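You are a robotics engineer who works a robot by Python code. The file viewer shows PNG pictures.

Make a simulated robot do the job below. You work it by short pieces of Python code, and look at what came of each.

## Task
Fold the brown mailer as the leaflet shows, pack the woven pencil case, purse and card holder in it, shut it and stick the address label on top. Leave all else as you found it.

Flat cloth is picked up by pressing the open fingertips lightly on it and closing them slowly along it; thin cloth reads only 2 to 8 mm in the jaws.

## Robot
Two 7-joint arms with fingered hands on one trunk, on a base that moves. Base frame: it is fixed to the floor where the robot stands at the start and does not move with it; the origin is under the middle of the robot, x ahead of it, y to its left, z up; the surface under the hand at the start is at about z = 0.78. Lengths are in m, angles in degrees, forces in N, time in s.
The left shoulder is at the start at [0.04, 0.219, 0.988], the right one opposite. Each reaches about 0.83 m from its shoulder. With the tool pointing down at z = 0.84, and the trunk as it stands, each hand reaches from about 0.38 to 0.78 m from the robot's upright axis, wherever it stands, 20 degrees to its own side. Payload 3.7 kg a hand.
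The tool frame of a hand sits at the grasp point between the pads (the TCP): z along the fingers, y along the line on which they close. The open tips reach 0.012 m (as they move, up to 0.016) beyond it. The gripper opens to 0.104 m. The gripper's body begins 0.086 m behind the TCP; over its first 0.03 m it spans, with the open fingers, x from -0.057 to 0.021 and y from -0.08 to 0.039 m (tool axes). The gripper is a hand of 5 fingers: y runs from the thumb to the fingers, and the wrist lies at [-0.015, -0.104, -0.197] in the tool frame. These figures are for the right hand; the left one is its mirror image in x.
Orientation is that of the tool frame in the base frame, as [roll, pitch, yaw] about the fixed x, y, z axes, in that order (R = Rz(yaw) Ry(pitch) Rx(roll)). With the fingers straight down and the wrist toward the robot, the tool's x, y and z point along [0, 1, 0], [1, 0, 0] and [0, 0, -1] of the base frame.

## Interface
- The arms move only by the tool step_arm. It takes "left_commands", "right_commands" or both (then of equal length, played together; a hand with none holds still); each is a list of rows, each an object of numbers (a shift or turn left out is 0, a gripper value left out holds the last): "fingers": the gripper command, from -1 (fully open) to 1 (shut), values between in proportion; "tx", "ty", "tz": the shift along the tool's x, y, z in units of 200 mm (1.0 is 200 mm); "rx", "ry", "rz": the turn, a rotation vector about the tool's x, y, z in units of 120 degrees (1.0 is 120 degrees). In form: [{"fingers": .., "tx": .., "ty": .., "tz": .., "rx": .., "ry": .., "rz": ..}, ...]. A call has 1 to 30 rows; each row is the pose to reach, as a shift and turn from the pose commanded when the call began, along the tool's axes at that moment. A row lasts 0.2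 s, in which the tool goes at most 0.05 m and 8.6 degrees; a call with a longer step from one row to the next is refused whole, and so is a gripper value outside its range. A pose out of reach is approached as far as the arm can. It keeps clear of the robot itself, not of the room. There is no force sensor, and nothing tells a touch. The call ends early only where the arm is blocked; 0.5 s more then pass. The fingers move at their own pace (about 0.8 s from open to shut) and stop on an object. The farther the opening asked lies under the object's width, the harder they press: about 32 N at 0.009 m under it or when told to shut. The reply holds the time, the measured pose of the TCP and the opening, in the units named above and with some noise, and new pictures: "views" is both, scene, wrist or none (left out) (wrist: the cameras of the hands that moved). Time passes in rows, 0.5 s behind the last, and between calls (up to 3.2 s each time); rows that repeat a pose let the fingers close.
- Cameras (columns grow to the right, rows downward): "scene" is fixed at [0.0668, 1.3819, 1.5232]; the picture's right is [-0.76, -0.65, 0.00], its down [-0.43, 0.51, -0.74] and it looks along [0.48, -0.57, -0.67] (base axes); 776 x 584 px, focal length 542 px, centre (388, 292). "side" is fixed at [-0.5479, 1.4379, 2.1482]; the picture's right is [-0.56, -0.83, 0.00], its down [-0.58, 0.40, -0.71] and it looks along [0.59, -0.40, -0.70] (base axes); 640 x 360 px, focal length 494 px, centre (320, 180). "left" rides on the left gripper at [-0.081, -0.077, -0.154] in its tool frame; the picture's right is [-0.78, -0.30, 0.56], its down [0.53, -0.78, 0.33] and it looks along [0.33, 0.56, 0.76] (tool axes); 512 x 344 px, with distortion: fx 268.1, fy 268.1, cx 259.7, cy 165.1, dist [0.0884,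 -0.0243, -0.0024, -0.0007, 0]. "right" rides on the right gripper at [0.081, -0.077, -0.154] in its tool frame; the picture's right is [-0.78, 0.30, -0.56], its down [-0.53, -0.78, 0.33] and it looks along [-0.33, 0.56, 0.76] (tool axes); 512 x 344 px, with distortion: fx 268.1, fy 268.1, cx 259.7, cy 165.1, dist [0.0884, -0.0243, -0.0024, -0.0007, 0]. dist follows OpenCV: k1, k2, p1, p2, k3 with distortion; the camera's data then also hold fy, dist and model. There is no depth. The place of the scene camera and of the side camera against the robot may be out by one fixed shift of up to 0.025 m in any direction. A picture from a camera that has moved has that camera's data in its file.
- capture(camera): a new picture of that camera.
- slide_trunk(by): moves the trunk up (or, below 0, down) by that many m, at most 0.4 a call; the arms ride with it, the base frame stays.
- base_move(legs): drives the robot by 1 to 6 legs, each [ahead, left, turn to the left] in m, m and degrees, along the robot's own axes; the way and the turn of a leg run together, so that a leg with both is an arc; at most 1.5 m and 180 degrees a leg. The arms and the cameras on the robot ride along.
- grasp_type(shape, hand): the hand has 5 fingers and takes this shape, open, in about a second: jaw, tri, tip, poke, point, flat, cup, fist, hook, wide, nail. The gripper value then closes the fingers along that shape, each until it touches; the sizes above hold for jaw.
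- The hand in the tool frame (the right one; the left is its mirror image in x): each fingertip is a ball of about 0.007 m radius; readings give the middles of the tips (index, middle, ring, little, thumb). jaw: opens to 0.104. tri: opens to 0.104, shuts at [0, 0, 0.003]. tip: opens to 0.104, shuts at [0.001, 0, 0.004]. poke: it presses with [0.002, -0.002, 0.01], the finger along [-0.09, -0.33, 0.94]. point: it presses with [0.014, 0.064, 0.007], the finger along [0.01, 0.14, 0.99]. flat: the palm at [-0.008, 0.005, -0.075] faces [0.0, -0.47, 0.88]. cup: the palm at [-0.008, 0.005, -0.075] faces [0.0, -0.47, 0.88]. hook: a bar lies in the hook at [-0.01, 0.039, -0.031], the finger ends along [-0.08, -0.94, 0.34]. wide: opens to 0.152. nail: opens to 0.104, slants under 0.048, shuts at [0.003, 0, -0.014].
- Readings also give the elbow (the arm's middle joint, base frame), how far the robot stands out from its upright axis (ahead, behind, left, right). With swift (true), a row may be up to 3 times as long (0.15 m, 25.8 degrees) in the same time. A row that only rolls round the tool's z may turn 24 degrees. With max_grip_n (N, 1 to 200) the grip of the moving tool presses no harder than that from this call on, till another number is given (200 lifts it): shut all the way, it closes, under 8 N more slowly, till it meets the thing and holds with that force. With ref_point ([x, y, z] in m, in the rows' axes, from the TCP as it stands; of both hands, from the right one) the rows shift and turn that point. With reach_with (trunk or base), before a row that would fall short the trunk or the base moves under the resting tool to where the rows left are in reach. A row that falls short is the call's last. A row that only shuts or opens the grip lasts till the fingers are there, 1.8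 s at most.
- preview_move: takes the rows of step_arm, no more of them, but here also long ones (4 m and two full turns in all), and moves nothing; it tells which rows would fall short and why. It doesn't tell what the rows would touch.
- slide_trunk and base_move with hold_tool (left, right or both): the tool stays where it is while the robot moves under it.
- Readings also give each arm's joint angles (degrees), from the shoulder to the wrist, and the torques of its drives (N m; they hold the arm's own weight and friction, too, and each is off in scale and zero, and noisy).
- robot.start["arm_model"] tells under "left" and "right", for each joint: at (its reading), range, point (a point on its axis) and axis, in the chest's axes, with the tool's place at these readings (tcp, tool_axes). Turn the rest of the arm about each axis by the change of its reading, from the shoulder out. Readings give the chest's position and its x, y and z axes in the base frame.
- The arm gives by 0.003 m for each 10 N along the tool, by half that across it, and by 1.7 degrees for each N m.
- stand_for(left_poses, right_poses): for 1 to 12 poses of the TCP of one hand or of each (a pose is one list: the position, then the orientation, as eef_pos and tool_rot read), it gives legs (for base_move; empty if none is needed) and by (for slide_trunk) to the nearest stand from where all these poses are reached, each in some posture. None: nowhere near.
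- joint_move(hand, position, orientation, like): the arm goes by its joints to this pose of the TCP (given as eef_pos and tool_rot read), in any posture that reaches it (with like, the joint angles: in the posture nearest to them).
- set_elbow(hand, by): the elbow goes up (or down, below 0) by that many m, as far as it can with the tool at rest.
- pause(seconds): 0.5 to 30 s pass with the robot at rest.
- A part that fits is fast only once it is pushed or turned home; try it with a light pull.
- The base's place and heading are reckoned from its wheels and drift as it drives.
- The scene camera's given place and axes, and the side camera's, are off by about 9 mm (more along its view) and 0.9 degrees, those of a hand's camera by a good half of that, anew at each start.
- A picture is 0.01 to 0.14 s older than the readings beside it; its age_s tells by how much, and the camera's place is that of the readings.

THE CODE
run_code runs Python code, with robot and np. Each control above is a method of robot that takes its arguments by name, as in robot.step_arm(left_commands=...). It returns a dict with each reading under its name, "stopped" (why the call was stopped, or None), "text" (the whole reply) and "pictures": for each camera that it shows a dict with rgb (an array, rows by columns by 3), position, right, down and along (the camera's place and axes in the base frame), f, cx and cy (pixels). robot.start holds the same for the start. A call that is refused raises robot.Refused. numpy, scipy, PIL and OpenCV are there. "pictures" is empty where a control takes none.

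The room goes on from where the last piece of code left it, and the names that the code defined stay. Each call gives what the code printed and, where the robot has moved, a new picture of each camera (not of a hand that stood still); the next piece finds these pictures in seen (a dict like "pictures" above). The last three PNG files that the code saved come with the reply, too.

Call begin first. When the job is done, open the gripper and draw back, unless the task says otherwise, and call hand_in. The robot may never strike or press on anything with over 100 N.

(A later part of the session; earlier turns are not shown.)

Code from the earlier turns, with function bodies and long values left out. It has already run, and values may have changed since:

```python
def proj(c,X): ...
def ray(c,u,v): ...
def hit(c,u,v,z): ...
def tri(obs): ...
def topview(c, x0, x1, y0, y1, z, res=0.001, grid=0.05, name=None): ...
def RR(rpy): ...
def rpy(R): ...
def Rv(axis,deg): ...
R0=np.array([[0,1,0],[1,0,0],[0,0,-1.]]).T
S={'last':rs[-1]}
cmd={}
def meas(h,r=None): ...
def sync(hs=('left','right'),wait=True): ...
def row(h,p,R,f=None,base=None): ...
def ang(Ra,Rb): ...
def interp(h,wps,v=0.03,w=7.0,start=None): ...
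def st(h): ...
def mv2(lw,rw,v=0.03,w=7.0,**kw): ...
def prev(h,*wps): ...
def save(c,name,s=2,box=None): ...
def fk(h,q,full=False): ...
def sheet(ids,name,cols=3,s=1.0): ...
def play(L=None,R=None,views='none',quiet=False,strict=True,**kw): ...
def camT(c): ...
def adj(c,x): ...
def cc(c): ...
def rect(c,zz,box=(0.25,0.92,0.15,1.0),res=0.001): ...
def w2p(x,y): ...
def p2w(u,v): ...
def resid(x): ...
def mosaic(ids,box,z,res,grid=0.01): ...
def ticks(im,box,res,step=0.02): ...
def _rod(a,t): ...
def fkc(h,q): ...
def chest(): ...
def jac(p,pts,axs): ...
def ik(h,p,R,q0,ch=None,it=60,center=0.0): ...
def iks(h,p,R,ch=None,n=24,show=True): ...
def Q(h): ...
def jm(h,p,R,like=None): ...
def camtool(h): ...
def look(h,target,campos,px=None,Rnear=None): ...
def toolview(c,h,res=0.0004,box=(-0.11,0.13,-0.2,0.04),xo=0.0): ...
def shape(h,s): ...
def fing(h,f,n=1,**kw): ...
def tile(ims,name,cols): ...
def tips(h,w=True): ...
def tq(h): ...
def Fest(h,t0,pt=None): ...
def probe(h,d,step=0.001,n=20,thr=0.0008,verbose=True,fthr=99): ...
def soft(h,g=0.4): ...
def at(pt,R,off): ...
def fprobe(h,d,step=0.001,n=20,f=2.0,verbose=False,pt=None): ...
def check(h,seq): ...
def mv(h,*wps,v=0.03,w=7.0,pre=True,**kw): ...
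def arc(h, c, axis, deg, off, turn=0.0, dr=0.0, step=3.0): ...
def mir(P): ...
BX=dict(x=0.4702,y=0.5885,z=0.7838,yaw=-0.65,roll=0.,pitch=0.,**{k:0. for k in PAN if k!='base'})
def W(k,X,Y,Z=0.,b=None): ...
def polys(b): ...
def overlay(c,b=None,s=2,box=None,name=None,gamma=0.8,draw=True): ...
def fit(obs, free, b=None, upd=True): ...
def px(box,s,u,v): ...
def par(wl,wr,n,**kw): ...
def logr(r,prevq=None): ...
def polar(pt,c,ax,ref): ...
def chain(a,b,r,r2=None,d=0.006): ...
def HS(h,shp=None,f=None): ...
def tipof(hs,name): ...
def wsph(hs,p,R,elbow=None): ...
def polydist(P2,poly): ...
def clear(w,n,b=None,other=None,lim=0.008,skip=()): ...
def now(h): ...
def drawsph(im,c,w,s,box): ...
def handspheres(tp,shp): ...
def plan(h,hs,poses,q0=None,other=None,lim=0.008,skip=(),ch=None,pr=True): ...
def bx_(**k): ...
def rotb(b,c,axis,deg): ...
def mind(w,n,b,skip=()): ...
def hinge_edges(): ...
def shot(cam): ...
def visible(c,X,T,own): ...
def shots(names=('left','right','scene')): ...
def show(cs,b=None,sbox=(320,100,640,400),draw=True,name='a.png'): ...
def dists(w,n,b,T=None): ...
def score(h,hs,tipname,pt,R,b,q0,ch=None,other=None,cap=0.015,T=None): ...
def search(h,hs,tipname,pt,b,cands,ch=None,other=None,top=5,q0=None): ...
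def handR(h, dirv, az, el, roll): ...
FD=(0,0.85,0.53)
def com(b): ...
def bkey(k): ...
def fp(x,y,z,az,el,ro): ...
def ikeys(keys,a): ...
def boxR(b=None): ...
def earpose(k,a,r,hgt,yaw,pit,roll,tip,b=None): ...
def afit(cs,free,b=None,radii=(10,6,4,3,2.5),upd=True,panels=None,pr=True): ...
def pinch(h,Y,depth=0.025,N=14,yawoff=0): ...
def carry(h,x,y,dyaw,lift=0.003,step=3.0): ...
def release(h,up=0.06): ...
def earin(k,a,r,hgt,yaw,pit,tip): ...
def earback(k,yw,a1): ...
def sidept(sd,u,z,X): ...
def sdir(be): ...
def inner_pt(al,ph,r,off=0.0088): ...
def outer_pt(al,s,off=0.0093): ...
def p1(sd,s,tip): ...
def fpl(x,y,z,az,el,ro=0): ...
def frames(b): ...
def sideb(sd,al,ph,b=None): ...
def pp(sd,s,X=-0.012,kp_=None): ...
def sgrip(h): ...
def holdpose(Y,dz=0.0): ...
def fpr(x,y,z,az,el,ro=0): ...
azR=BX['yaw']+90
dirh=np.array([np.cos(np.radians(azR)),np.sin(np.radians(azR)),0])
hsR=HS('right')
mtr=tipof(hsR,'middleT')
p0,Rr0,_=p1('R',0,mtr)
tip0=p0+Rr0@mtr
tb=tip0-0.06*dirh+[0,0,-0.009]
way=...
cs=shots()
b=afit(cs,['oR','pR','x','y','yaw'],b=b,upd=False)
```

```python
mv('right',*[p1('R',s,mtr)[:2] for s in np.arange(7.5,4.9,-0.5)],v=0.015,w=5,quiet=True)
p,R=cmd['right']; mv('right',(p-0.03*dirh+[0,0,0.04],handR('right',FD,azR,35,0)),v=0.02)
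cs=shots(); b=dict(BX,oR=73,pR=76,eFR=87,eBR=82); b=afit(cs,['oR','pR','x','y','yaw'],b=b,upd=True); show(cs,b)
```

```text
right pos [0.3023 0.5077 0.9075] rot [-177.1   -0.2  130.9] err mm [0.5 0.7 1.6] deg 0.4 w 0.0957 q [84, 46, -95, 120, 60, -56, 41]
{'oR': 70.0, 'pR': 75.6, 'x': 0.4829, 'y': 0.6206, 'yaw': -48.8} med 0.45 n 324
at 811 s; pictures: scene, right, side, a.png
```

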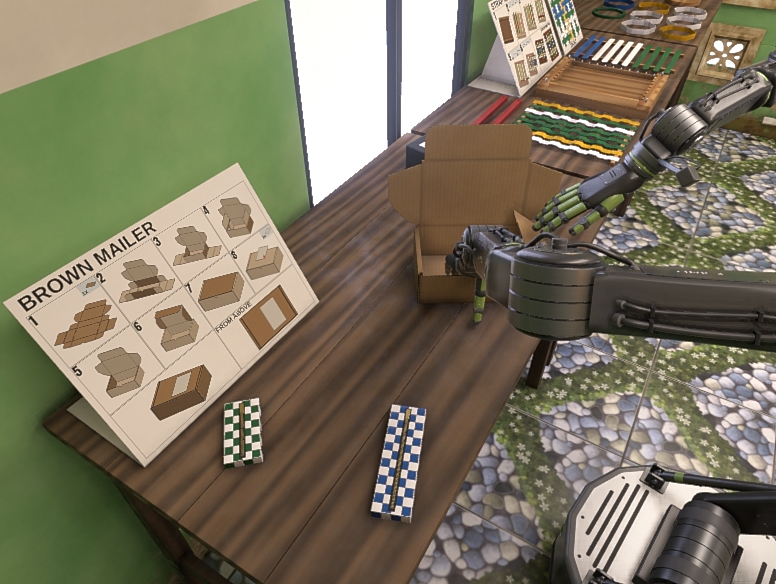

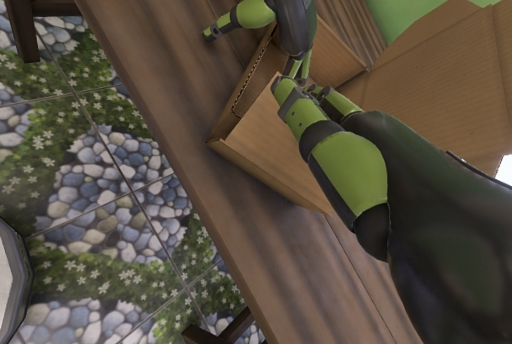

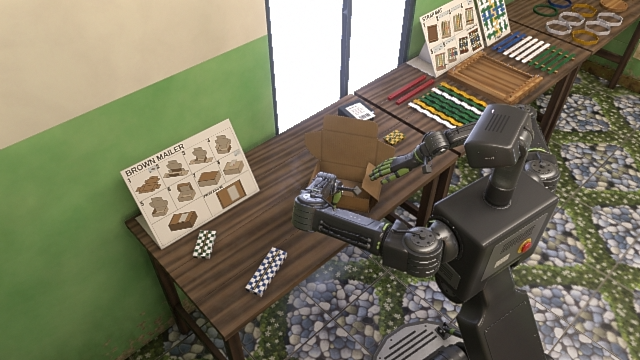

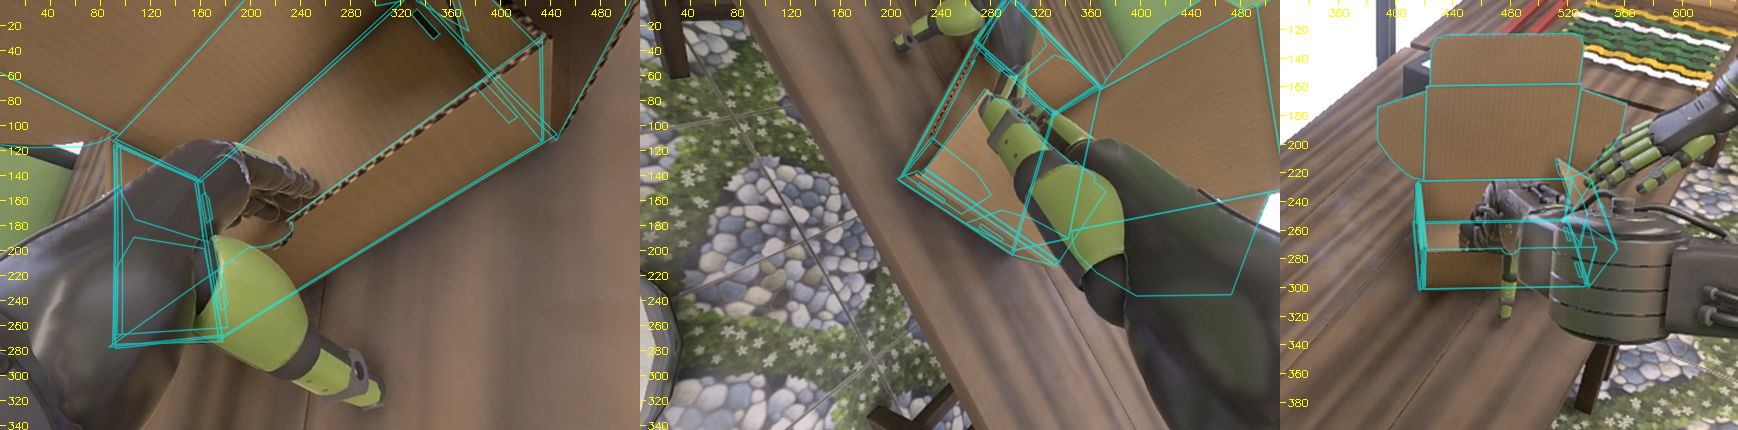

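```python
kpR=[(0,70,75.6,0.06,0.052,0.012),(1,70,75.6,0.06,0.052,0.0),(2,85,88,0.06,0.052,0),(3,87,122,0.058,0.047,0),(4,87,153,0.055,0.036,0),(5,88,182,0.053,0.026,0)]
q=None
for s in [0,0.5,1,1.5,2,2.5,3,3.5,4,4.5,5]:
    p,R,f,b,pit=pp('R',s,kp_=kpR); print('s',s,'f %.2f pit %.0f'%(f,pit),end=' ')
    plan('right',HS('right','jaw',f),[(p,R,b)],other=now('left'),q0=q,lim=0.004); q=S['qplan']
```

```text
s 0 f -0.66 pit 58 0 [0.376 0.543 0.868] ik ok m43 [7, 26, -30, 101, -49, 11, 76] {}
s 0.5 f -0.52 pit 57 0 [0.379 0.546 0.867] ik ok m44 [9, 28, -32, 100, -48, 9, 76] {}
s 1 f -0.38 pit 56 0 [0.383 0.549 0.865] ik ok m44 [11, 30, -36, 100, -46, 6, 76] {'oR:thumbT': 1, 'oR:thumb3': 4, 'iR:indexT': -1, 'iR:ringT': 4, 'iR:middleT': -1}
s 1.5 f -0.35 pit 44 0 [0.392 0.557 0.863] ik ok m41 [37, 42, -68, 103, -30, -15, 82] {'oR:thumbT': 1, 'oR:thumb3': 3, 'iR:indexT': -1, 'iR:ringT': 4, 'iR:middleT': -1}
s 2 f -0.32 pit 32 0 [0.401 0.565 0.858] ik ok m41 [57, 41, -86, 103, 0, -23, 68] {'oR:thumbT': 1, 'oR:thumb3': 3, 'iR:indexT': -1, 'iR:ringT': 4, 'iR:middleT': -1}
s 2.5 f -0.21 pit 20 0 [0.403 0.567 0.847] ik ok m43 [64, 38, -89, 101, 27, -31, 49] {'oR:thumbT': 1, 'oR:thumb3': 2, 'iR:indexT': -1, 'iR:ringT': 4, 'iR:middleT': -1}
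s 3 f -0.06 pit 8 0 [0.403 0.567 0.837] ik ok m49 [65, 33, -85, 95, 46, -43, 32] {'oR:thumbT': 1, 'oR:thumb3': 2, 'iR:indexT': -1, 'iR:ringT': 3, 'iR:middleT': -1}
s 3.5 f 0.12 pit 2 0 [0.401 0.565 0.828] ik ok m52 [63, 29, -80, 92, 51, -51, 25] {'oR:thumbT': 0, 'oR:thumb3': 0, 'oR:thumb2': 3, 'iR:indexT': -1, 'iR:ringT': 3, 'iR:middleT': -1, 'iR:index3': 4}
s 4 f 0.34 pit -4 0 [0.397 0.561 0.819] ik ok m49 [62, 26, -77, 88, 54, -57, 21] {'oR:thumbT': -3, 'oR:thumb3': -2, 'oR:thumb2': 0, 'sR:thumb2': 2, 'iR:middle3': 3, 'iR:ringT': 1, 'iR:middleT': -2, 'iR:indexT': -2, 'iR:index3': 3}
s 4.5 f 0.57 pit -9 0 [0.393 0.558 0.813] ik ok m47 [62, 24, -77, 85, 56, -62, 19] {'eFR:thumbT': 1, 'eFR:thumb3': 2, 'oR:thumbT': -5, 'oR:thumb3': -5, 'oR:thumb2': -3, 'sR:thumb2': 0, 'iR:middle3': 2, 'iR:ringT': 0, 'iR:middleT': -4, 'iR:indexT': -2, 'iR:index3': 2}
s 5 f 0.83 pit -12 0 [0.388 0.554 0.809] ik ok m46 [63, 23, -77, 83, 58, -65, 18] {'eFR:middle3': 0, 'eFR:thumb2': 2, 'eFR:middleT': -4, 'eFR:indexT': -4, 'eFR:thumb3': -1, 'eFR:index3': 0, 'eFR:thumbT': -2, 'eBR:middle3': 3, 'eBR:ringT': -3, 'eBR:middleT': 0, 'eBR:littleT': 2, 'eBR:ring3': 2, 'oR:ringT': 3, 'oR:thumb2': -5, 'oR:middleT': 0, 'oR:indexT': 2, 'oR:thumb3': -7, 'oR:thumbT': -8, 'oR:thumb1': 2, 'sR:thumb1': 2, 'sR:thumb2': 0, 'iR:middle3': 0, 'iR:ringT': -2, 'iR:middleT': -5, 'iR:thumb2': 1, 'iR:indexT': -3, 'iR:thumb3': -2, 'iR:index3': 1, 'iR:thumbT': -3, 'iR:littleT': 2, 'iR:ring3': 3}
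at 811 s; pictures: none, as the robot has not moved
```

```python
p,R=cmd['right']; mv('right',(p-0.02*dirh+[0,0,0.03],None),v=0.02,quiet=True)
shape('right','jaw'); S['last']=robot.pause(seconds=1.0)
p,R,f,b,pit=pp('R',1.5,kp_=kpR)
pre=p-R[:,2]*0.05
plan('right',HS('right','jaw',-0.85),[(cmd['right'][0],cmd['right'][1]),((cmd['right'][0]+pre)/2,R),(pre,R),(p-R[:,2]*0.025,R),(p,R)],other=now('left'),lim=0.008)
mv('right',(pre,R,-0.85),v=0.02,w=6)
mv('right',(p,R,-0.85),v=0.015)
cs=shots(); show(cs,BX)
```

```text
0 [0.287 0.494 0.936] ik ok m19 [79, 50, -84, 125, 63, -64, 37] {}
1 [0.326 0.514 0.917] ik ok m20 [29, 56, -59, 124, -16, -19, 70] {}
2 [0.366 0.534 0.899] ik ok m30 [34, 49, -62, 114, -13, -17, 67] {}
3 [0.379 0.546 0.881] ik ok m35 [33, 44, -61, 109, -14, -15, 65] {}
4 [0.392 0.557 0.863] ik ok m41 [32, 40, -61, 103, -15, -13, 64] {'oR:thumbT': 5, 'oR:thumb3': 6, 'oR:thumb2': 8, 'iR:middle3': 5, 'iR:index2': 3, 'iR:ringT': 4, 'iR:middleT': 5, 'iR:indexT': 4, 'iR:little3': 8, 'iR:index3': 2, 'iR:littleT': 4, 'iR:ring3': 4}
right pos [0.3652 0.5339 0.898 ] rot [135.8   0.  131.5] err mm [-1.  -0.5 -0.7] deg 0.4 w 0.0935 q [34, 49, -63, 114, -16, -16, 70]
right pos [0.3921 0.5581 0.8623] rot [135.8   0.  131.5] err mm [-0.2  0.9 -0.4] deg 0.4 w 0.0935 q [33, 40, -62, 103, -19, -12, 68]
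at 819 s; pictures: scene, right, side, a.png
```

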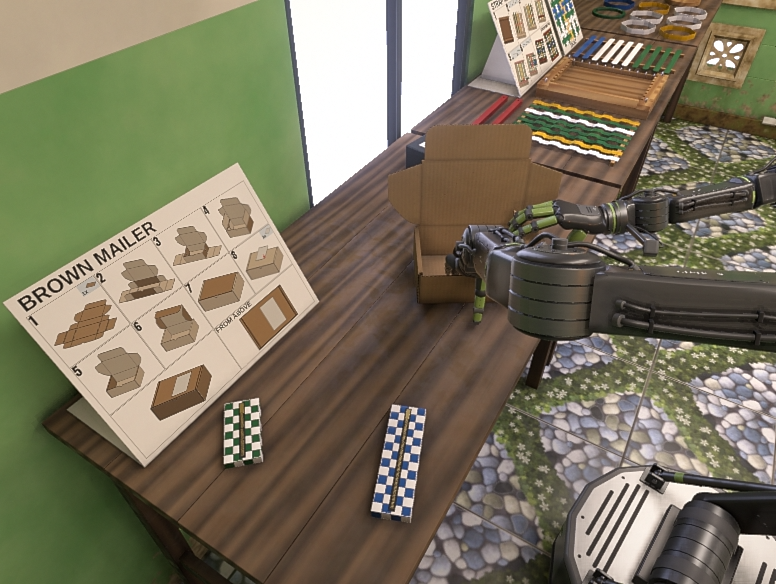

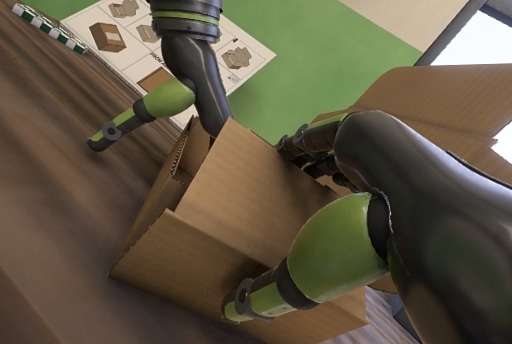

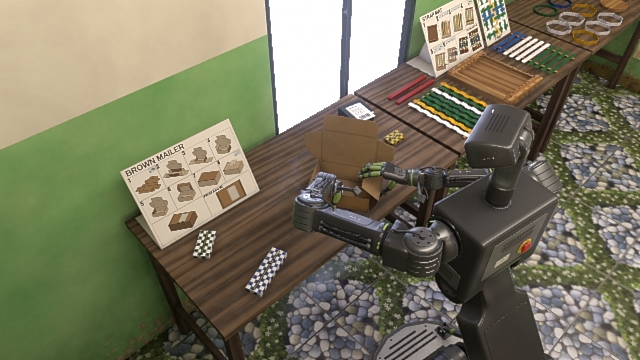

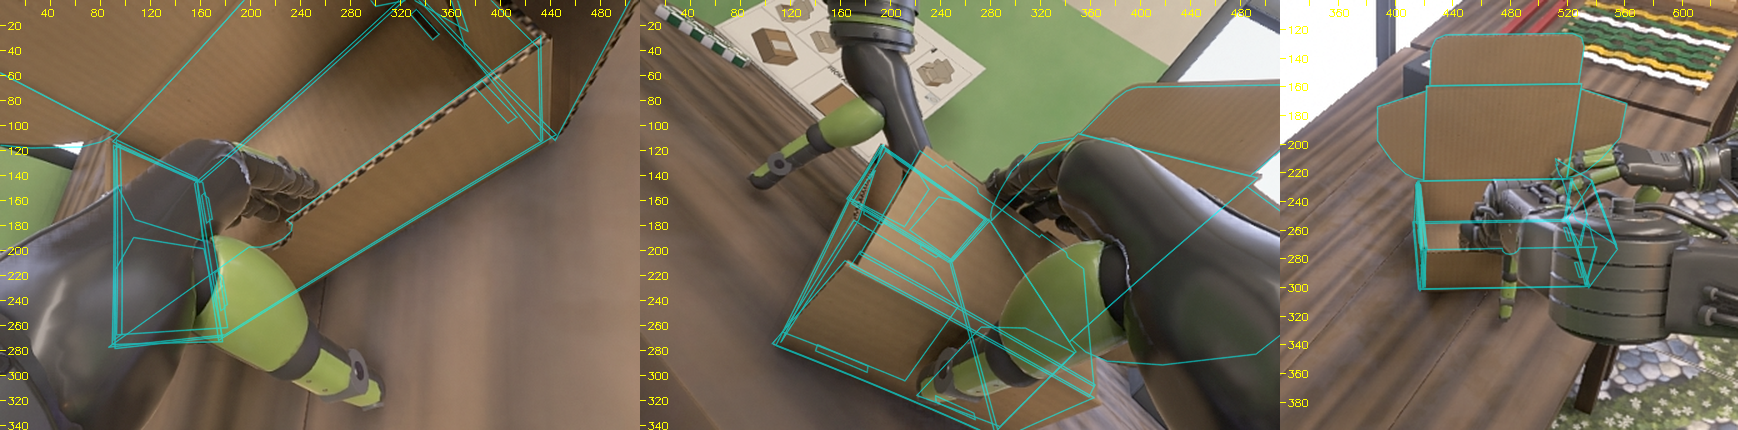

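```python
p,R,f,b,pit=pp('R',1.5,kp_=kpR)
mv('right',(p,R,-0.6),quiet=True,max_grip_n=200); mv('right',(p,R,f),quiet=True)
mv('right',*[pp('R',s,kp_=kpR)[:3] for s in np.arange(1.625,3.01,0.125)],v=0.01,w=3.5)
cs=shots(); b=pp('R',3,kp_=kpR)[3]; b=afit(cs,['oR','pR','x','y','yaw'],b=b,upd=False); show(cs,b,name='b.png'); sgrip('right')
mv('right',*[pp('R',s,kp_=kpR)[:3] for s in np.arange(3.125,4.01,0.125)],v=0.01,w=3.5)
cs=shots(); b=pp('R',4,kp_=kpR)[3]; b=afit(cs,['oR','pR','x','y','yaw'],b=b,upd=False); show(cs,b); sgrip('right')
```

```text
right pos [0.4013 0.5673 0.8375] rot [171.4   0.1 131.2] err mm [-1.9  0.5  0.4] deg 0.2 w 0.0619 q [84, 31, -110, 96, 43, -30, 53]
{'oR': 72.4, 'pR': 113.4, 'x': 0.4881, 'y': 0.6256, 'yaw': -49.1} med 0.66 n 302
w 0.0619 tips y [ 41.2  38.   41.9  44.8 -36.9] z [  4.    4.7  -0.7 -13.7   3.5] box u [ 62.4  59.3  62.3  63.2 -14.9]
right pos [0.3997 0.5656 0.83  ] rot [-177.2    0.1  131.6] err mm [ 2.9  4.4 10.6] deg 1.1 w 0.045 q [89, 23, -117, 88, 66, -32, 40]
{'oR': 77.1, 'pR': 150.1, 'x': 0.4875, 'y': 0.6255, 'yaw': -49.3} med 0.48 n 258
w 0.045 tips y [ 34.   28.5  31.7  45.  -31.2] z [  3.6   3.5   0.1 -13.6   1.9] box u [ 52.4  47.   50.5  64.6 -12.6]
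at 830 s; pictures: scene, right, side, b.png, a.png
```

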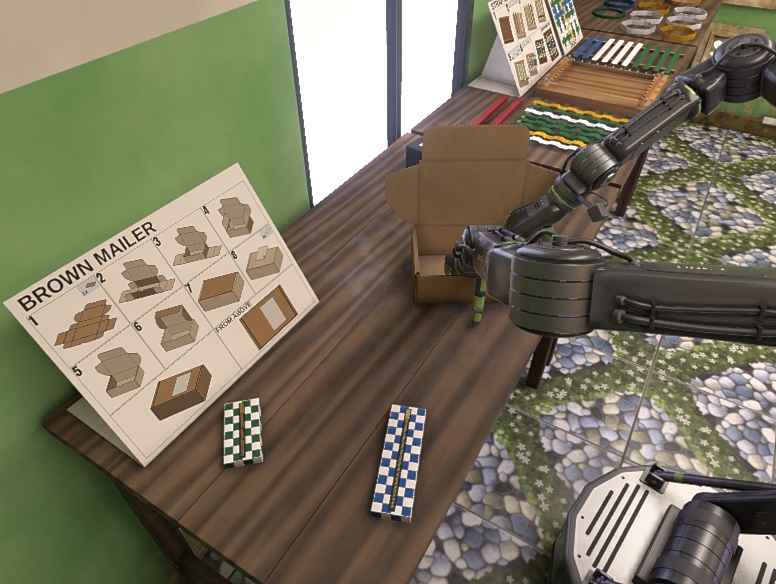

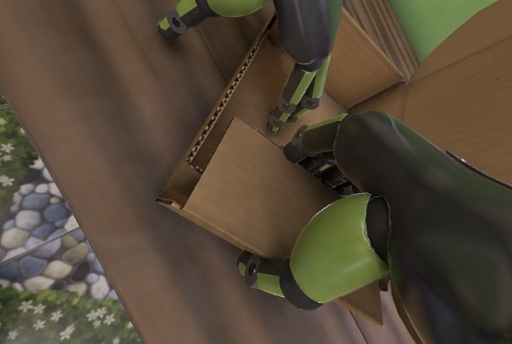

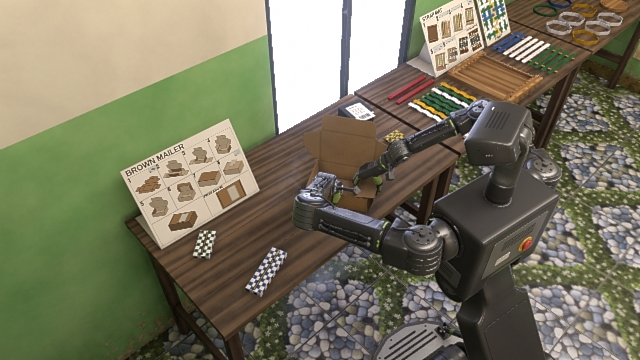

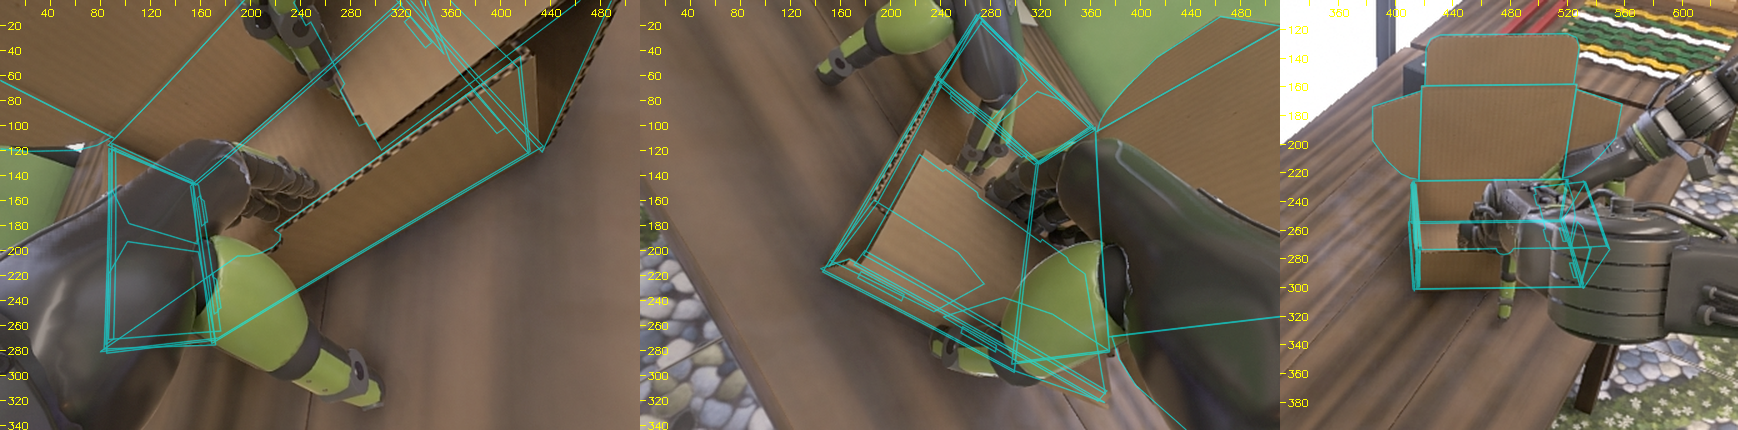

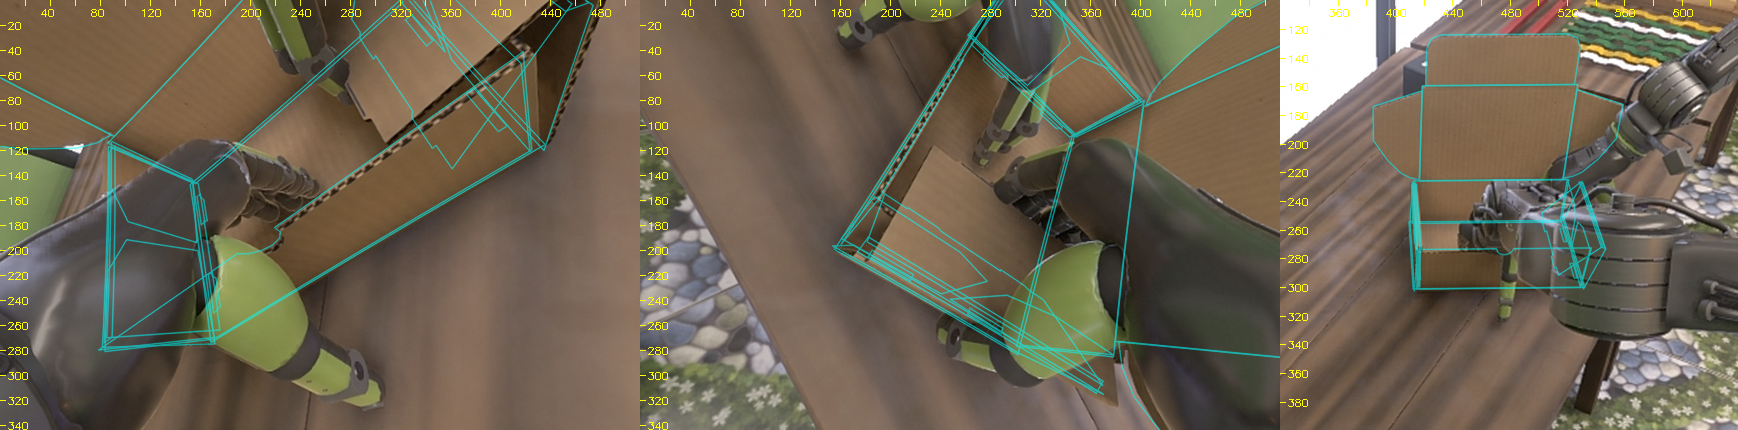

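```python
mv('right',*[pp('R',s,kp_=kpR)[:3] for s in np.arange(3.75,2.99,-0.25)],v=0.01,w=4,quiet=True)
p,R=cmd['right']
mv('right',(p,R,-0.5),quiet=True); mv('right',(p+[0,0,0.008],R,-0.9),quiet=True); mv('right',(p+[0,0,0.03],R,-1),v=0.008,quiet=True)
p,R,f,b,pit=pp('R',2,kp_=kpR); mv('right',(p+[0,0,0.035],R,-1),v=0.012,w=5)
cs=shots(); b=dict(BX,x=0.4878,y=0.6255,oR=71,pR=85); b=afit(cs,['oR','pR','x','y','yaw','F','eFR','eBR'],b=b,upd=True); show(cs,b); st('left')
```

```text
right pos [0.4008 0.564  0.8939] rot [148.   -0.1 131.3] err mm [-0.4 -1.1  1. ] deg 0.2 w 0.0981 q [61, 43, -87, 106, 3, -25, 68]
{'oR': 72.4, 'pR': 91.6, 'x': 0.487, 'y': 0.6247, 'yaw': -48.8, 'F': 86.2, 'eFR': 88.0, 'eBR': 81.5} med 0.63 n 291
left pos [0.4392 0.6858 0.7975] rot [-177.7   -0.4   41.2] err mm [ 4.5 -2.5  7.9] deg 1.7 w 0.0962 q [83, 28, -116, 76, 90, -26, 1]
at 838 s; pictures: scene, right, side, a.png
```

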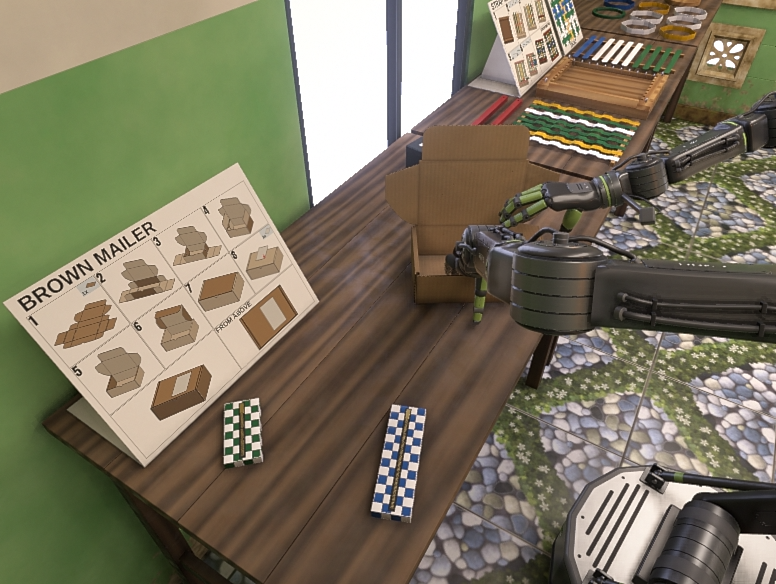

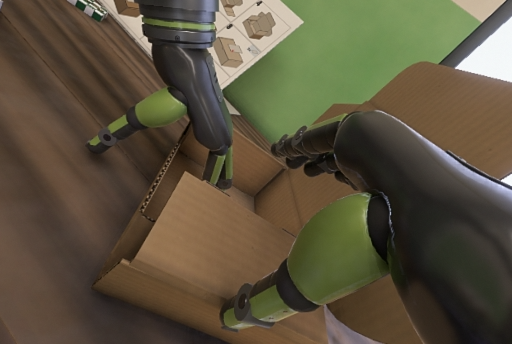

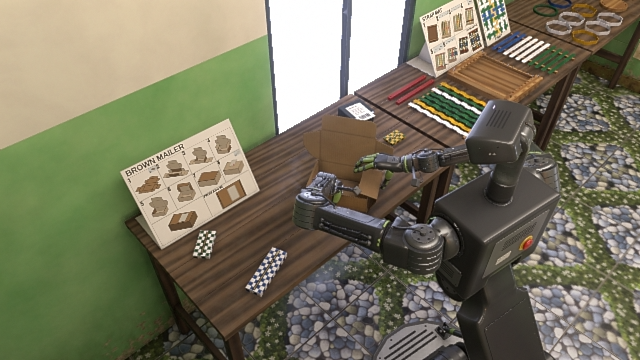

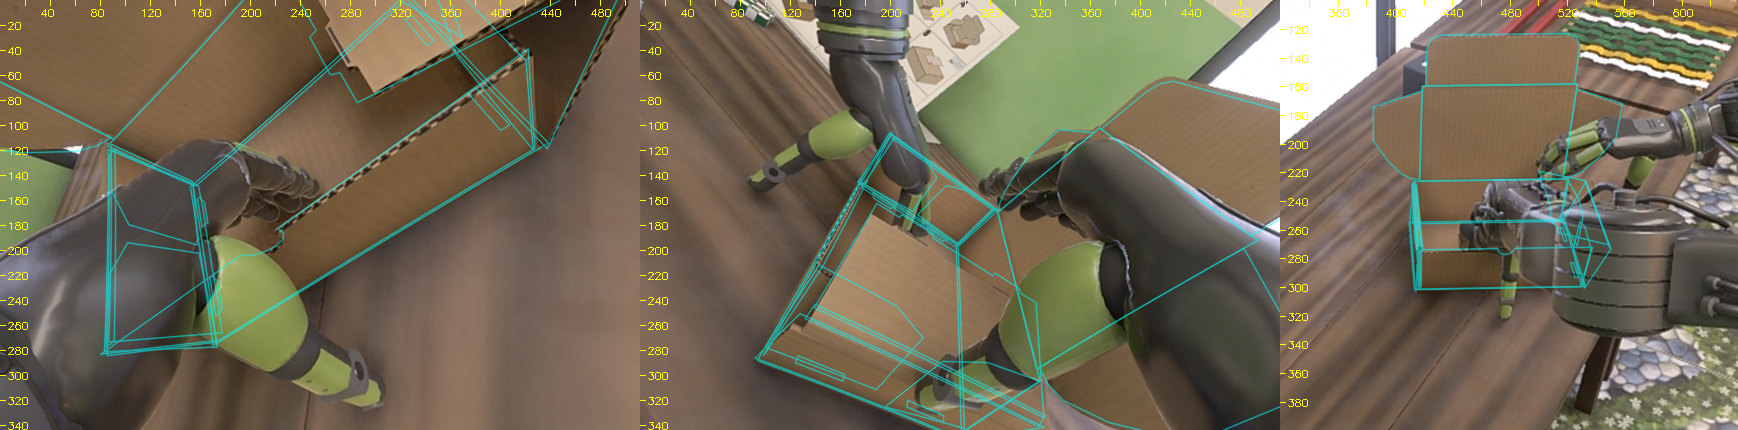

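```python
fit([(cs[1],'iR',-0.0683,-0.2708,186,172),(cs[1],'oR',-0.075,-0.191,122,260),(cs[0],'iR',-0.0683,-0.2708,297,74)],['oR','pR'])
afit(cs,['oR','pR','x','y','yaw'],radii=(4,3,2.5)); show(cs,BX)
def pp2(sd,s,K,X=-0.012):
    _,al,ph,r,sv,gf,gt=ikeys(K,s); Pf=inner_pt(al,ph,r,0.0088+gf); Pt=outer_pt(al,sv,0.0093+gt); d=Pf-Pt; sep=np.linalg.norm(d)
    f=float(np.clip(1-(sep-0.0155)/0.051,-1,1)); pit=np.degrees(np.arctan2(d[1],d[0]))
    R=boxR()@Rv('z',-90 if sd=='L' else 90)@Rv('y',-pit)@R0
    return at(sidept(sd,*(Pf+Pt)/2,X),R,[0,0,0.0035]),R,f,sideb(sd,al,ph),pit
o0,ph0=BX['oR'],BX['pR']
K2=[(0,o0,ph0,0.055,0.056,0.012,0.010),(1,o0,ph0,0.055,0.056,0.008,0.0),(2,93,ph0,0.055,0.056,0.004,0),(3,93,122,0.054,0.049,0,0),(4,91,153,0.053,0.038,0,0),(5,89,182,0.053,0.027,0,0)]
q=None
for s in [0,0.5,1,1.5,2,2.5,3,3.5,4]:
    p,R,f,b,pit=pp2('R',s,K2); print('s',s,'f %.2f pit %.0f'%(f,pit),end=' ')
    plan('right',HS('right','jaw',f),[(p,R,b)],other=now('left'),q0=q,lim=0.003); q=S['qplan']
F=Fest('left',S['t0left'],tips('left')[1]); print(F)
for i in range(4):
    mv('left',(cmd['left'][0]+[0,0,-0.0012],None),quiet=True); print(np.round(Fest('left',S['t0left'],tips('left')[1]),1))
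print(tips('left'))
```

```text
{'oR': 68.2142, 'pR': 95.4394} res [5.1 0.  1.1]
{'oR': 68.5, 'pR': 94.8, 'x': 0.4868, 'y': 0.6248, 'yaw': -49.0} med 0.54 n 299
s 0 f -0.45 pit 47 0 [0.382 0.55  0.862] ik ok m42 [25, 39, -56, 102, -35, -8, 78] {}
s 0.5 f -0.35 pit 47 0 [0.384 0.552 0.862] ik ok m42 [25, 38, -55, 102, -33, -8, 76] {}
s 1 f -0.24 pit 47 0 [0.386 0.553 0.862] ik ok m43 [24, 38, -54, 101, -32, -7, 74] {'oR:thumbT': 1}
s 1.5 f -0.22 pit 34 0 [0.399 0.565 0.86 ] ik ok m42 [51, 41, -81, 102, -6, -22, 68] {'oR:thumbT': 1}
s 2 f -0.20 pit 20 0 [0.412 0.575 0.855] ik ok m46 [64, 35, -89, 98, 26, -30, 49] {'eFR:thumbT': 3, 'oR:thumbT': 1}
s 2.5 f -0.12 pit 12 0 [0.412 0.575 0.846] ik ok m50 [63, 31, -84, 94, 42, -39, 34] {'eFR:thumbT': 3, 'oR:thumbT': 1, 'oR:thumb3': 3, 'iR:indexT': 1, 'iR:middleT': 1}
s 3 f 0.01 pit 3 0 [0.41  0.574 0.837] ik ok m50 [63, 27, -80, 89, 50, -49, 25] {'oR:thumbT': 1, 'oR:thumb3': 2, 'iR:indexT': -1, 'iR:middleT': -1}
s 3.5 f 0.16 pit -3 0 [0.407 0.571 0.828] ik ok m47 [62, 24, -77, 85, 53, -56, 20] {'eFR:thumbT': 3, 'oR:thumbT': -1, 'oR:thumb3': 0, 'oR:thumb2': 3, 'iR:indexT': -1, 'iR:ringT': 2, 'iR:middleT': -1}
s 4 f 0.36 pit -8 0 [0.402 0.567 0.82 ] ik ok m45 [62, 22, -76, 82, 55, -61, 18] {'eFR:thumbT': 1, 'eFR:thumb3': 2, 'oR:thumbT': -3, 'oR:thumb3': -2, 'oR:thumb2': 0, 'sR:thumb2': 2, 'iR:indexT': -2, 'iR:middle3': 3, 'iR:ringT': 1, 'iR:middleT': -2}
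[-1.1161  0.2561 12.374 ]
[-2.8  1.2 15. ]
[-2.6  1.  15.5]
[-2.1  1.1 15.7]
[-2.3  0.9 16.6]
[[0.4736 0.6364 0.7904]
 [0.4868 0.6483 0.7895]
 [0.4999 0.6586 0.793 ]
 [0.5106 0.6698 0.8124]
 [0.4006 0.7298 0.7949]]
at 841 s; pictures: scene, side, a.png
```

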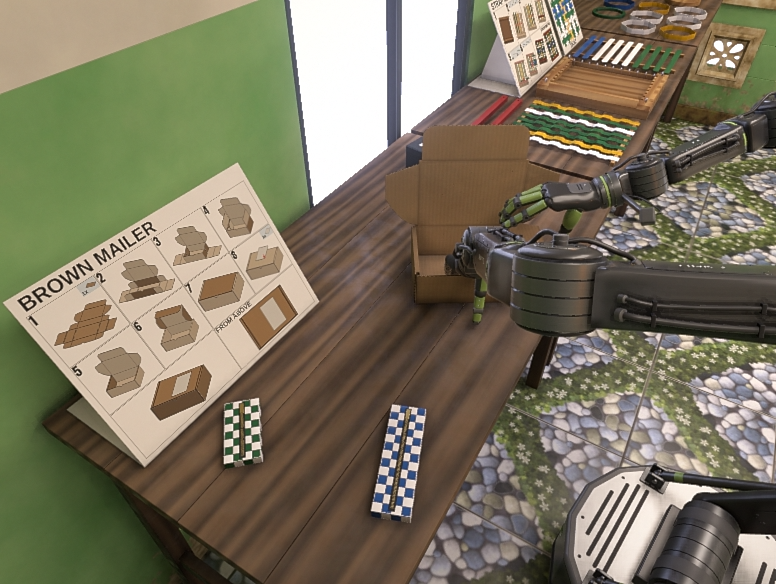

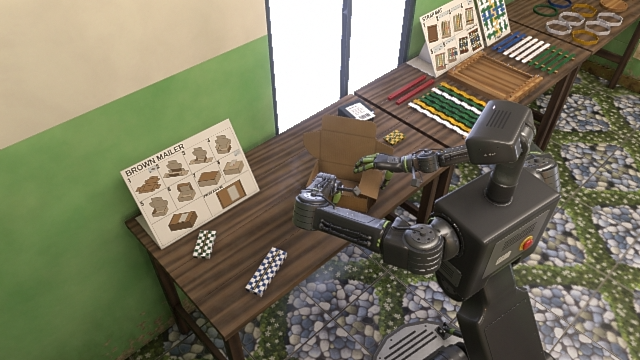

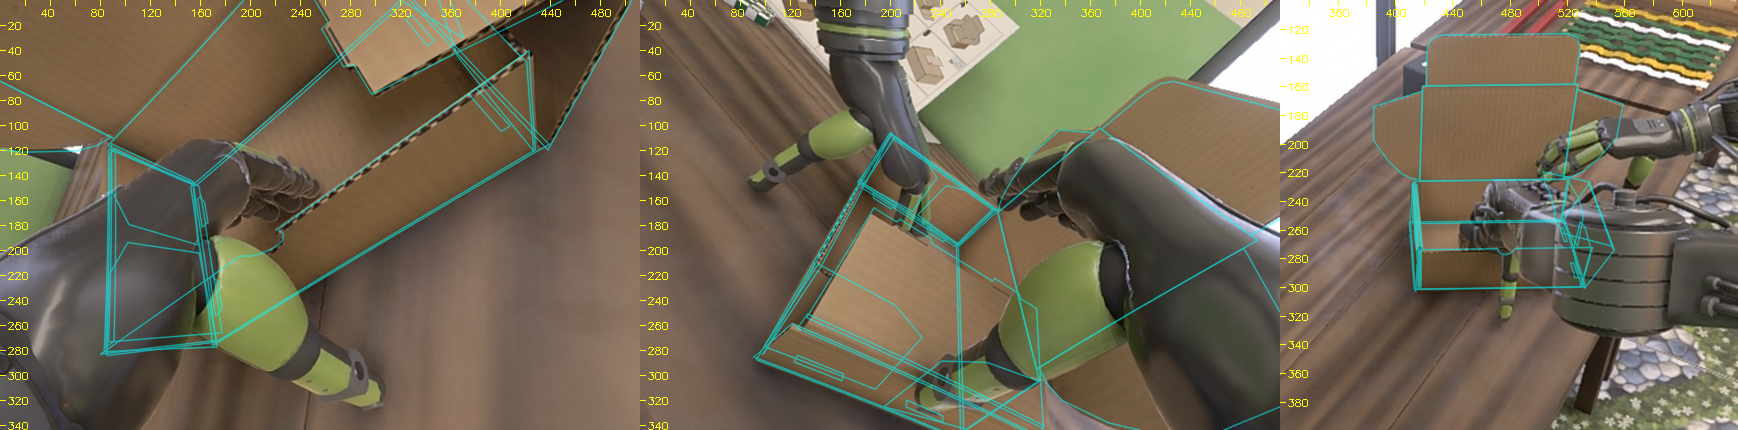

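```python
for i in range(5):
    mv('left',(cmd['left'][0]+[0,0,-0.0012],None),quiet=True); F=Fest('left',S['t0left'],tips('left')[1]); print(np.round(F,1),end=' ')
    if F[2]>21: break
print(tips('left')[:,2])
p,R,f,b,pit=pp2('R',0.5,K2)
mv('right',(p+[0,0,0.02]-0.008*dirh,R,-1),(p,R,-0.8),v=0.012,w=5,quiet=True); mv('right',(p,R,f),quiet=True)
mv('right',*[pp2('R',s,K2)[:3] for s in np.arange(1,2.01,0.125)],v=0.01,w=3.5)
cs=shots(); b=pp2('R',2,K2)[3]; b=afit(cs,['oR','pR','x','y','yaw'],b=dict(b,oR=89),upd=False); show(cs,b); sgrip('right')
```

```text
[-4.   2.1 19.6] [-4.4  2.3 20.2] [-5.2  2.3 21.6] [0.792  0.7908 0.7947 0.814  0.7949]
right pos [0.412  0.5746 0.8546] rot [159.3   0.  130.8] err mm [ 0.3 -0.7 -0.5] deg 0.4 w 0.0623 q [75, 35, -104, 98, 17, -26, 69]
{'oR': 89.4, 'pR': 93.6, 'x': 0.4875, 'y': 0.6259, 'yaw': -48.8} med 0.51 n 300
w 0.0623 tips y [ 38.1  37.9  39.2  40.7 -39.8] z [  3.8   4.1  -0.7 -11.7   3.3] box u [65.1 65.  64.4 61.9 -7.9]
at 851 s; pictures: scene, right, side, a.png
```

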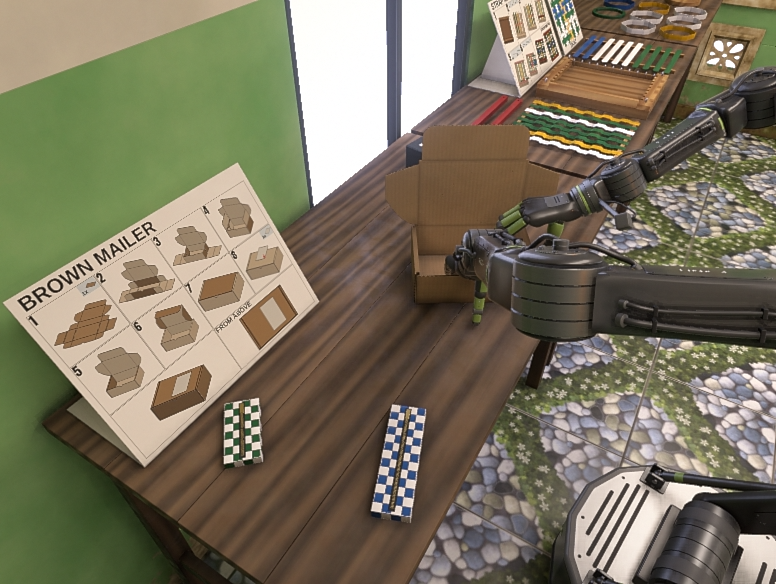

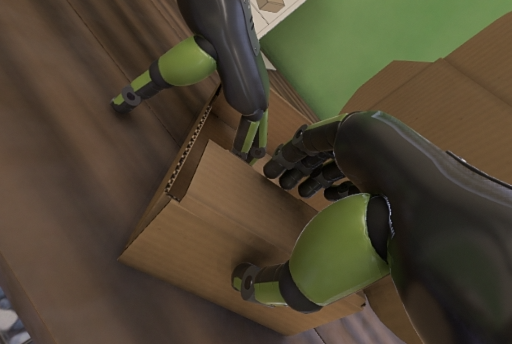

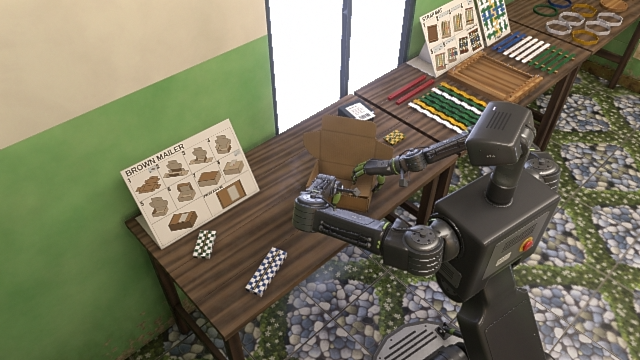

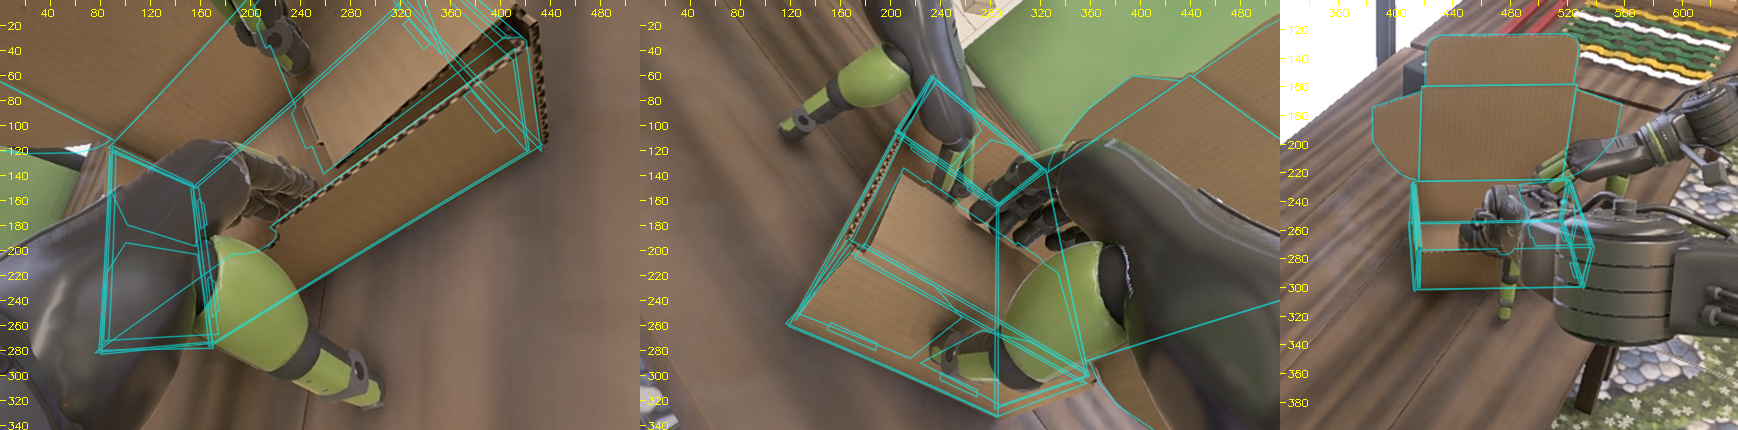

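```python
BX.update(x=0.4872,y=0.6255)
K2=[(0,o0,ph0,0.055,0.056,0.012,0.010),(1,o0,ph0,0.055,0.056,0.008,0.0),(2,93,ph0,0.055,0.056,0.004,0),(3,93,122,0.050,0.049,0,0),(4,91,153,0.051,0.038,0,0),(5,89,182,0.053,0.027,0,0)]
mv('right',*[pp2('R',s,K2)[:3] for s in np.arange(2.125,3.01,0.125)],v=0.01,w=3.5)
cs=shots(); b=pp2('R',3,K2)[3]; b=afit(cs,['oR','pR','x','y','yaw'],b=dict(b,oR=89,pR=118),upd=False); show(cs,b); sgrip('right')
```

```text
right pos [0.4098 0.5746 0.837 ] rot [174.7  -0.2 130.8] err mm [ 0.7  1.2 -0.8] deg 0.4 w 0.0483 q [91, 24, -122, 91, 48, -25, 60]
{'oR': 92.5, 'pR': 123.4, 'x': 0.4887, 'y': 0.625, 'yaw': -49.1} med 0.51 n 269
w 0.0483 tips y [ 29.4  31.4  32.4  33.5 -32.1] z [  2.7   3.3   0.  -11.8   3.4] box u [55.3 57.2 57.9 57.8 -5.9]
at 855 s; pictures: scene, right, side, a.png
```

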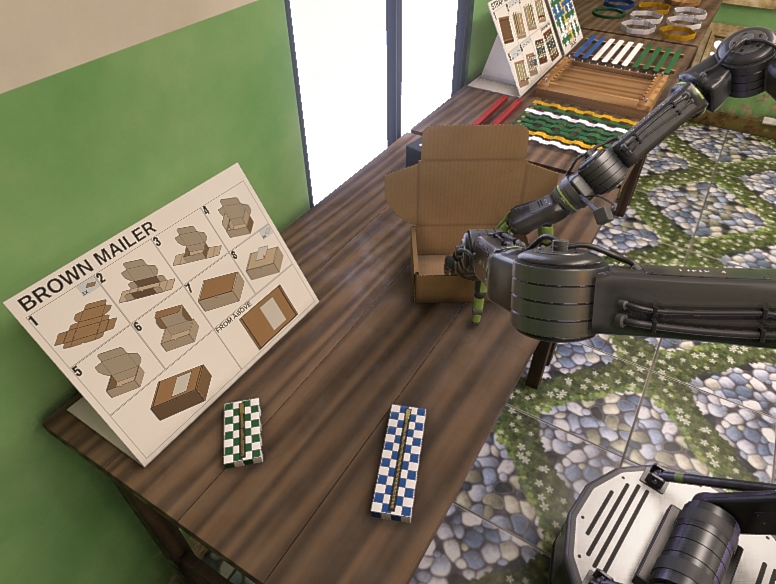

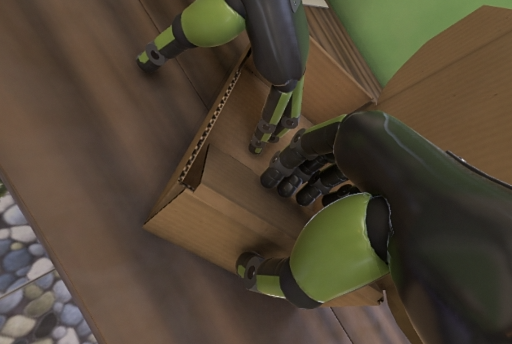

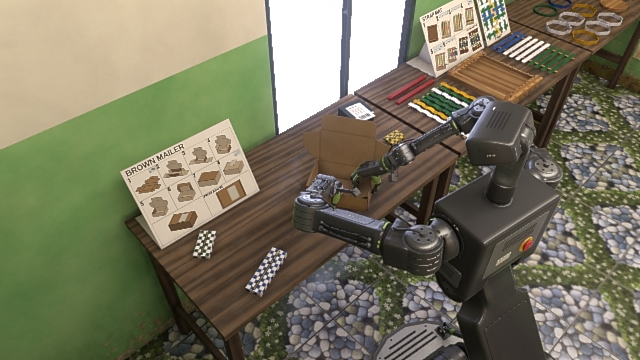

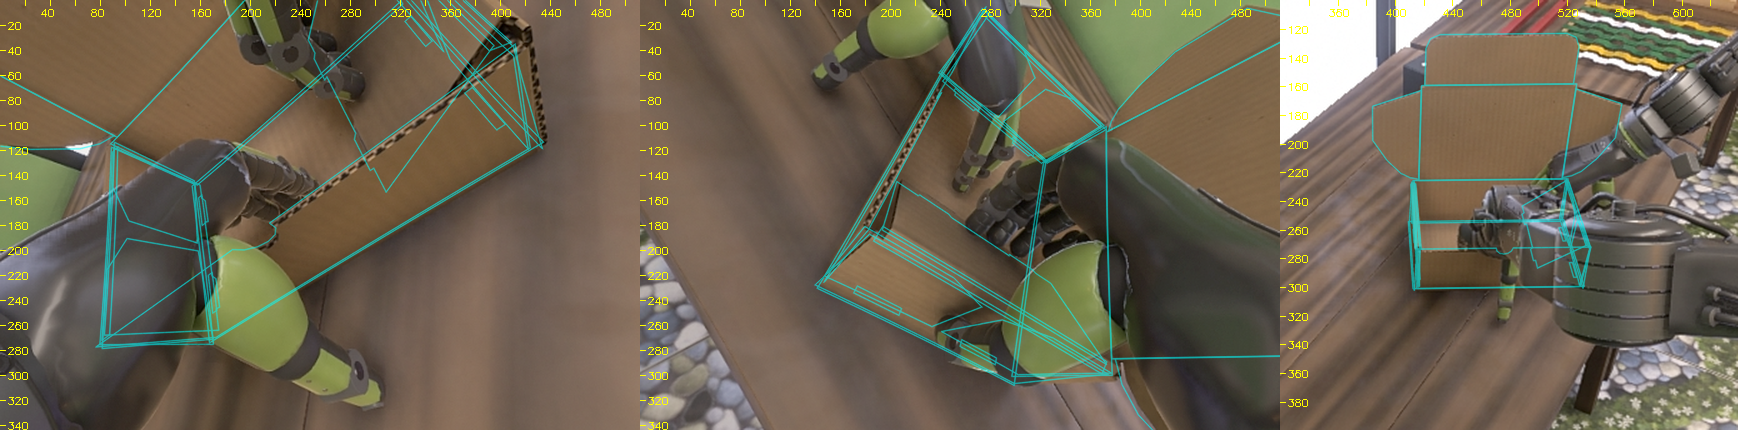

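```python
mv('right',*[pp2('R',s,K2)[:3] for s in np.arange(3.125,4.01,0.125)],v=0.01,w=3.5); sgrip('right')
cs=shots(); b=pp2('R',4,K2)[3]; b=afit(cs,['oR','pR','x','y','yaw'],b=dict(b,oR=90,pR=150),upd=False); show(cs,b,name='b.png')
e=meas('right')[0]-cmd['right'][0]
if np.linalg.norm(e)<0.004:
    mv('right',*[pp2('R',s,K2)[:3] for s in np.arange(4.125,5.01,0.125)],v=0.01,w=3.5); sgrip('right')
    cs=shots(); b=pp2('R',5,K2)[3]; b=afit(cs,['oR','pR','x','y','yaw'],b=dict(b,oR=90,pR=172),upd=False); show(cs,b)
```

```text
right pos [0.4013 0.5662 0.823 ] rot [-173.9   -0.1  130.9] err mm [-0.9 -1.2  1.8] deg 0.2 w 0.0293 q [94, 18, -125, 84, 76, -30, 38]
w 0.0293 tips y [ 17.1  20.9  19.3  22.  -18.4] z [  2.9   2.5  -1.  -11.7   2.4] box u [30.5 34.3 33.  36.8 -4.8]
{'oR': 91.0, 'pR': 160.7, 'x': 0.4894, 'y': 0.6249, 'yaw': -49.1} med 0.49 n 257
right pos [0.3946 0.5598 0.8154] rot [-165.2    0.   130.8] err mm [1.8 0.5 6.3] deg 0.8 w 0.0141 q [93, 15, -123, 79, 89, -38, 26]
w 0.0141 tips y [ 9.7 11.5 11.2 12.5 -9.3] z [  2.5   2.6  -0.5 -12.2   1.5] box u [13.3 14.9 15.4 19.5 -4.9]
{'oR': 88.9, 'pR': 171.3, 'x': 0.4903, 'y': 0.6259, 'yaw': -49.5} med 0.72 n 243
at 863 s; pictures: scene, right, side, b.png, a.png
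```

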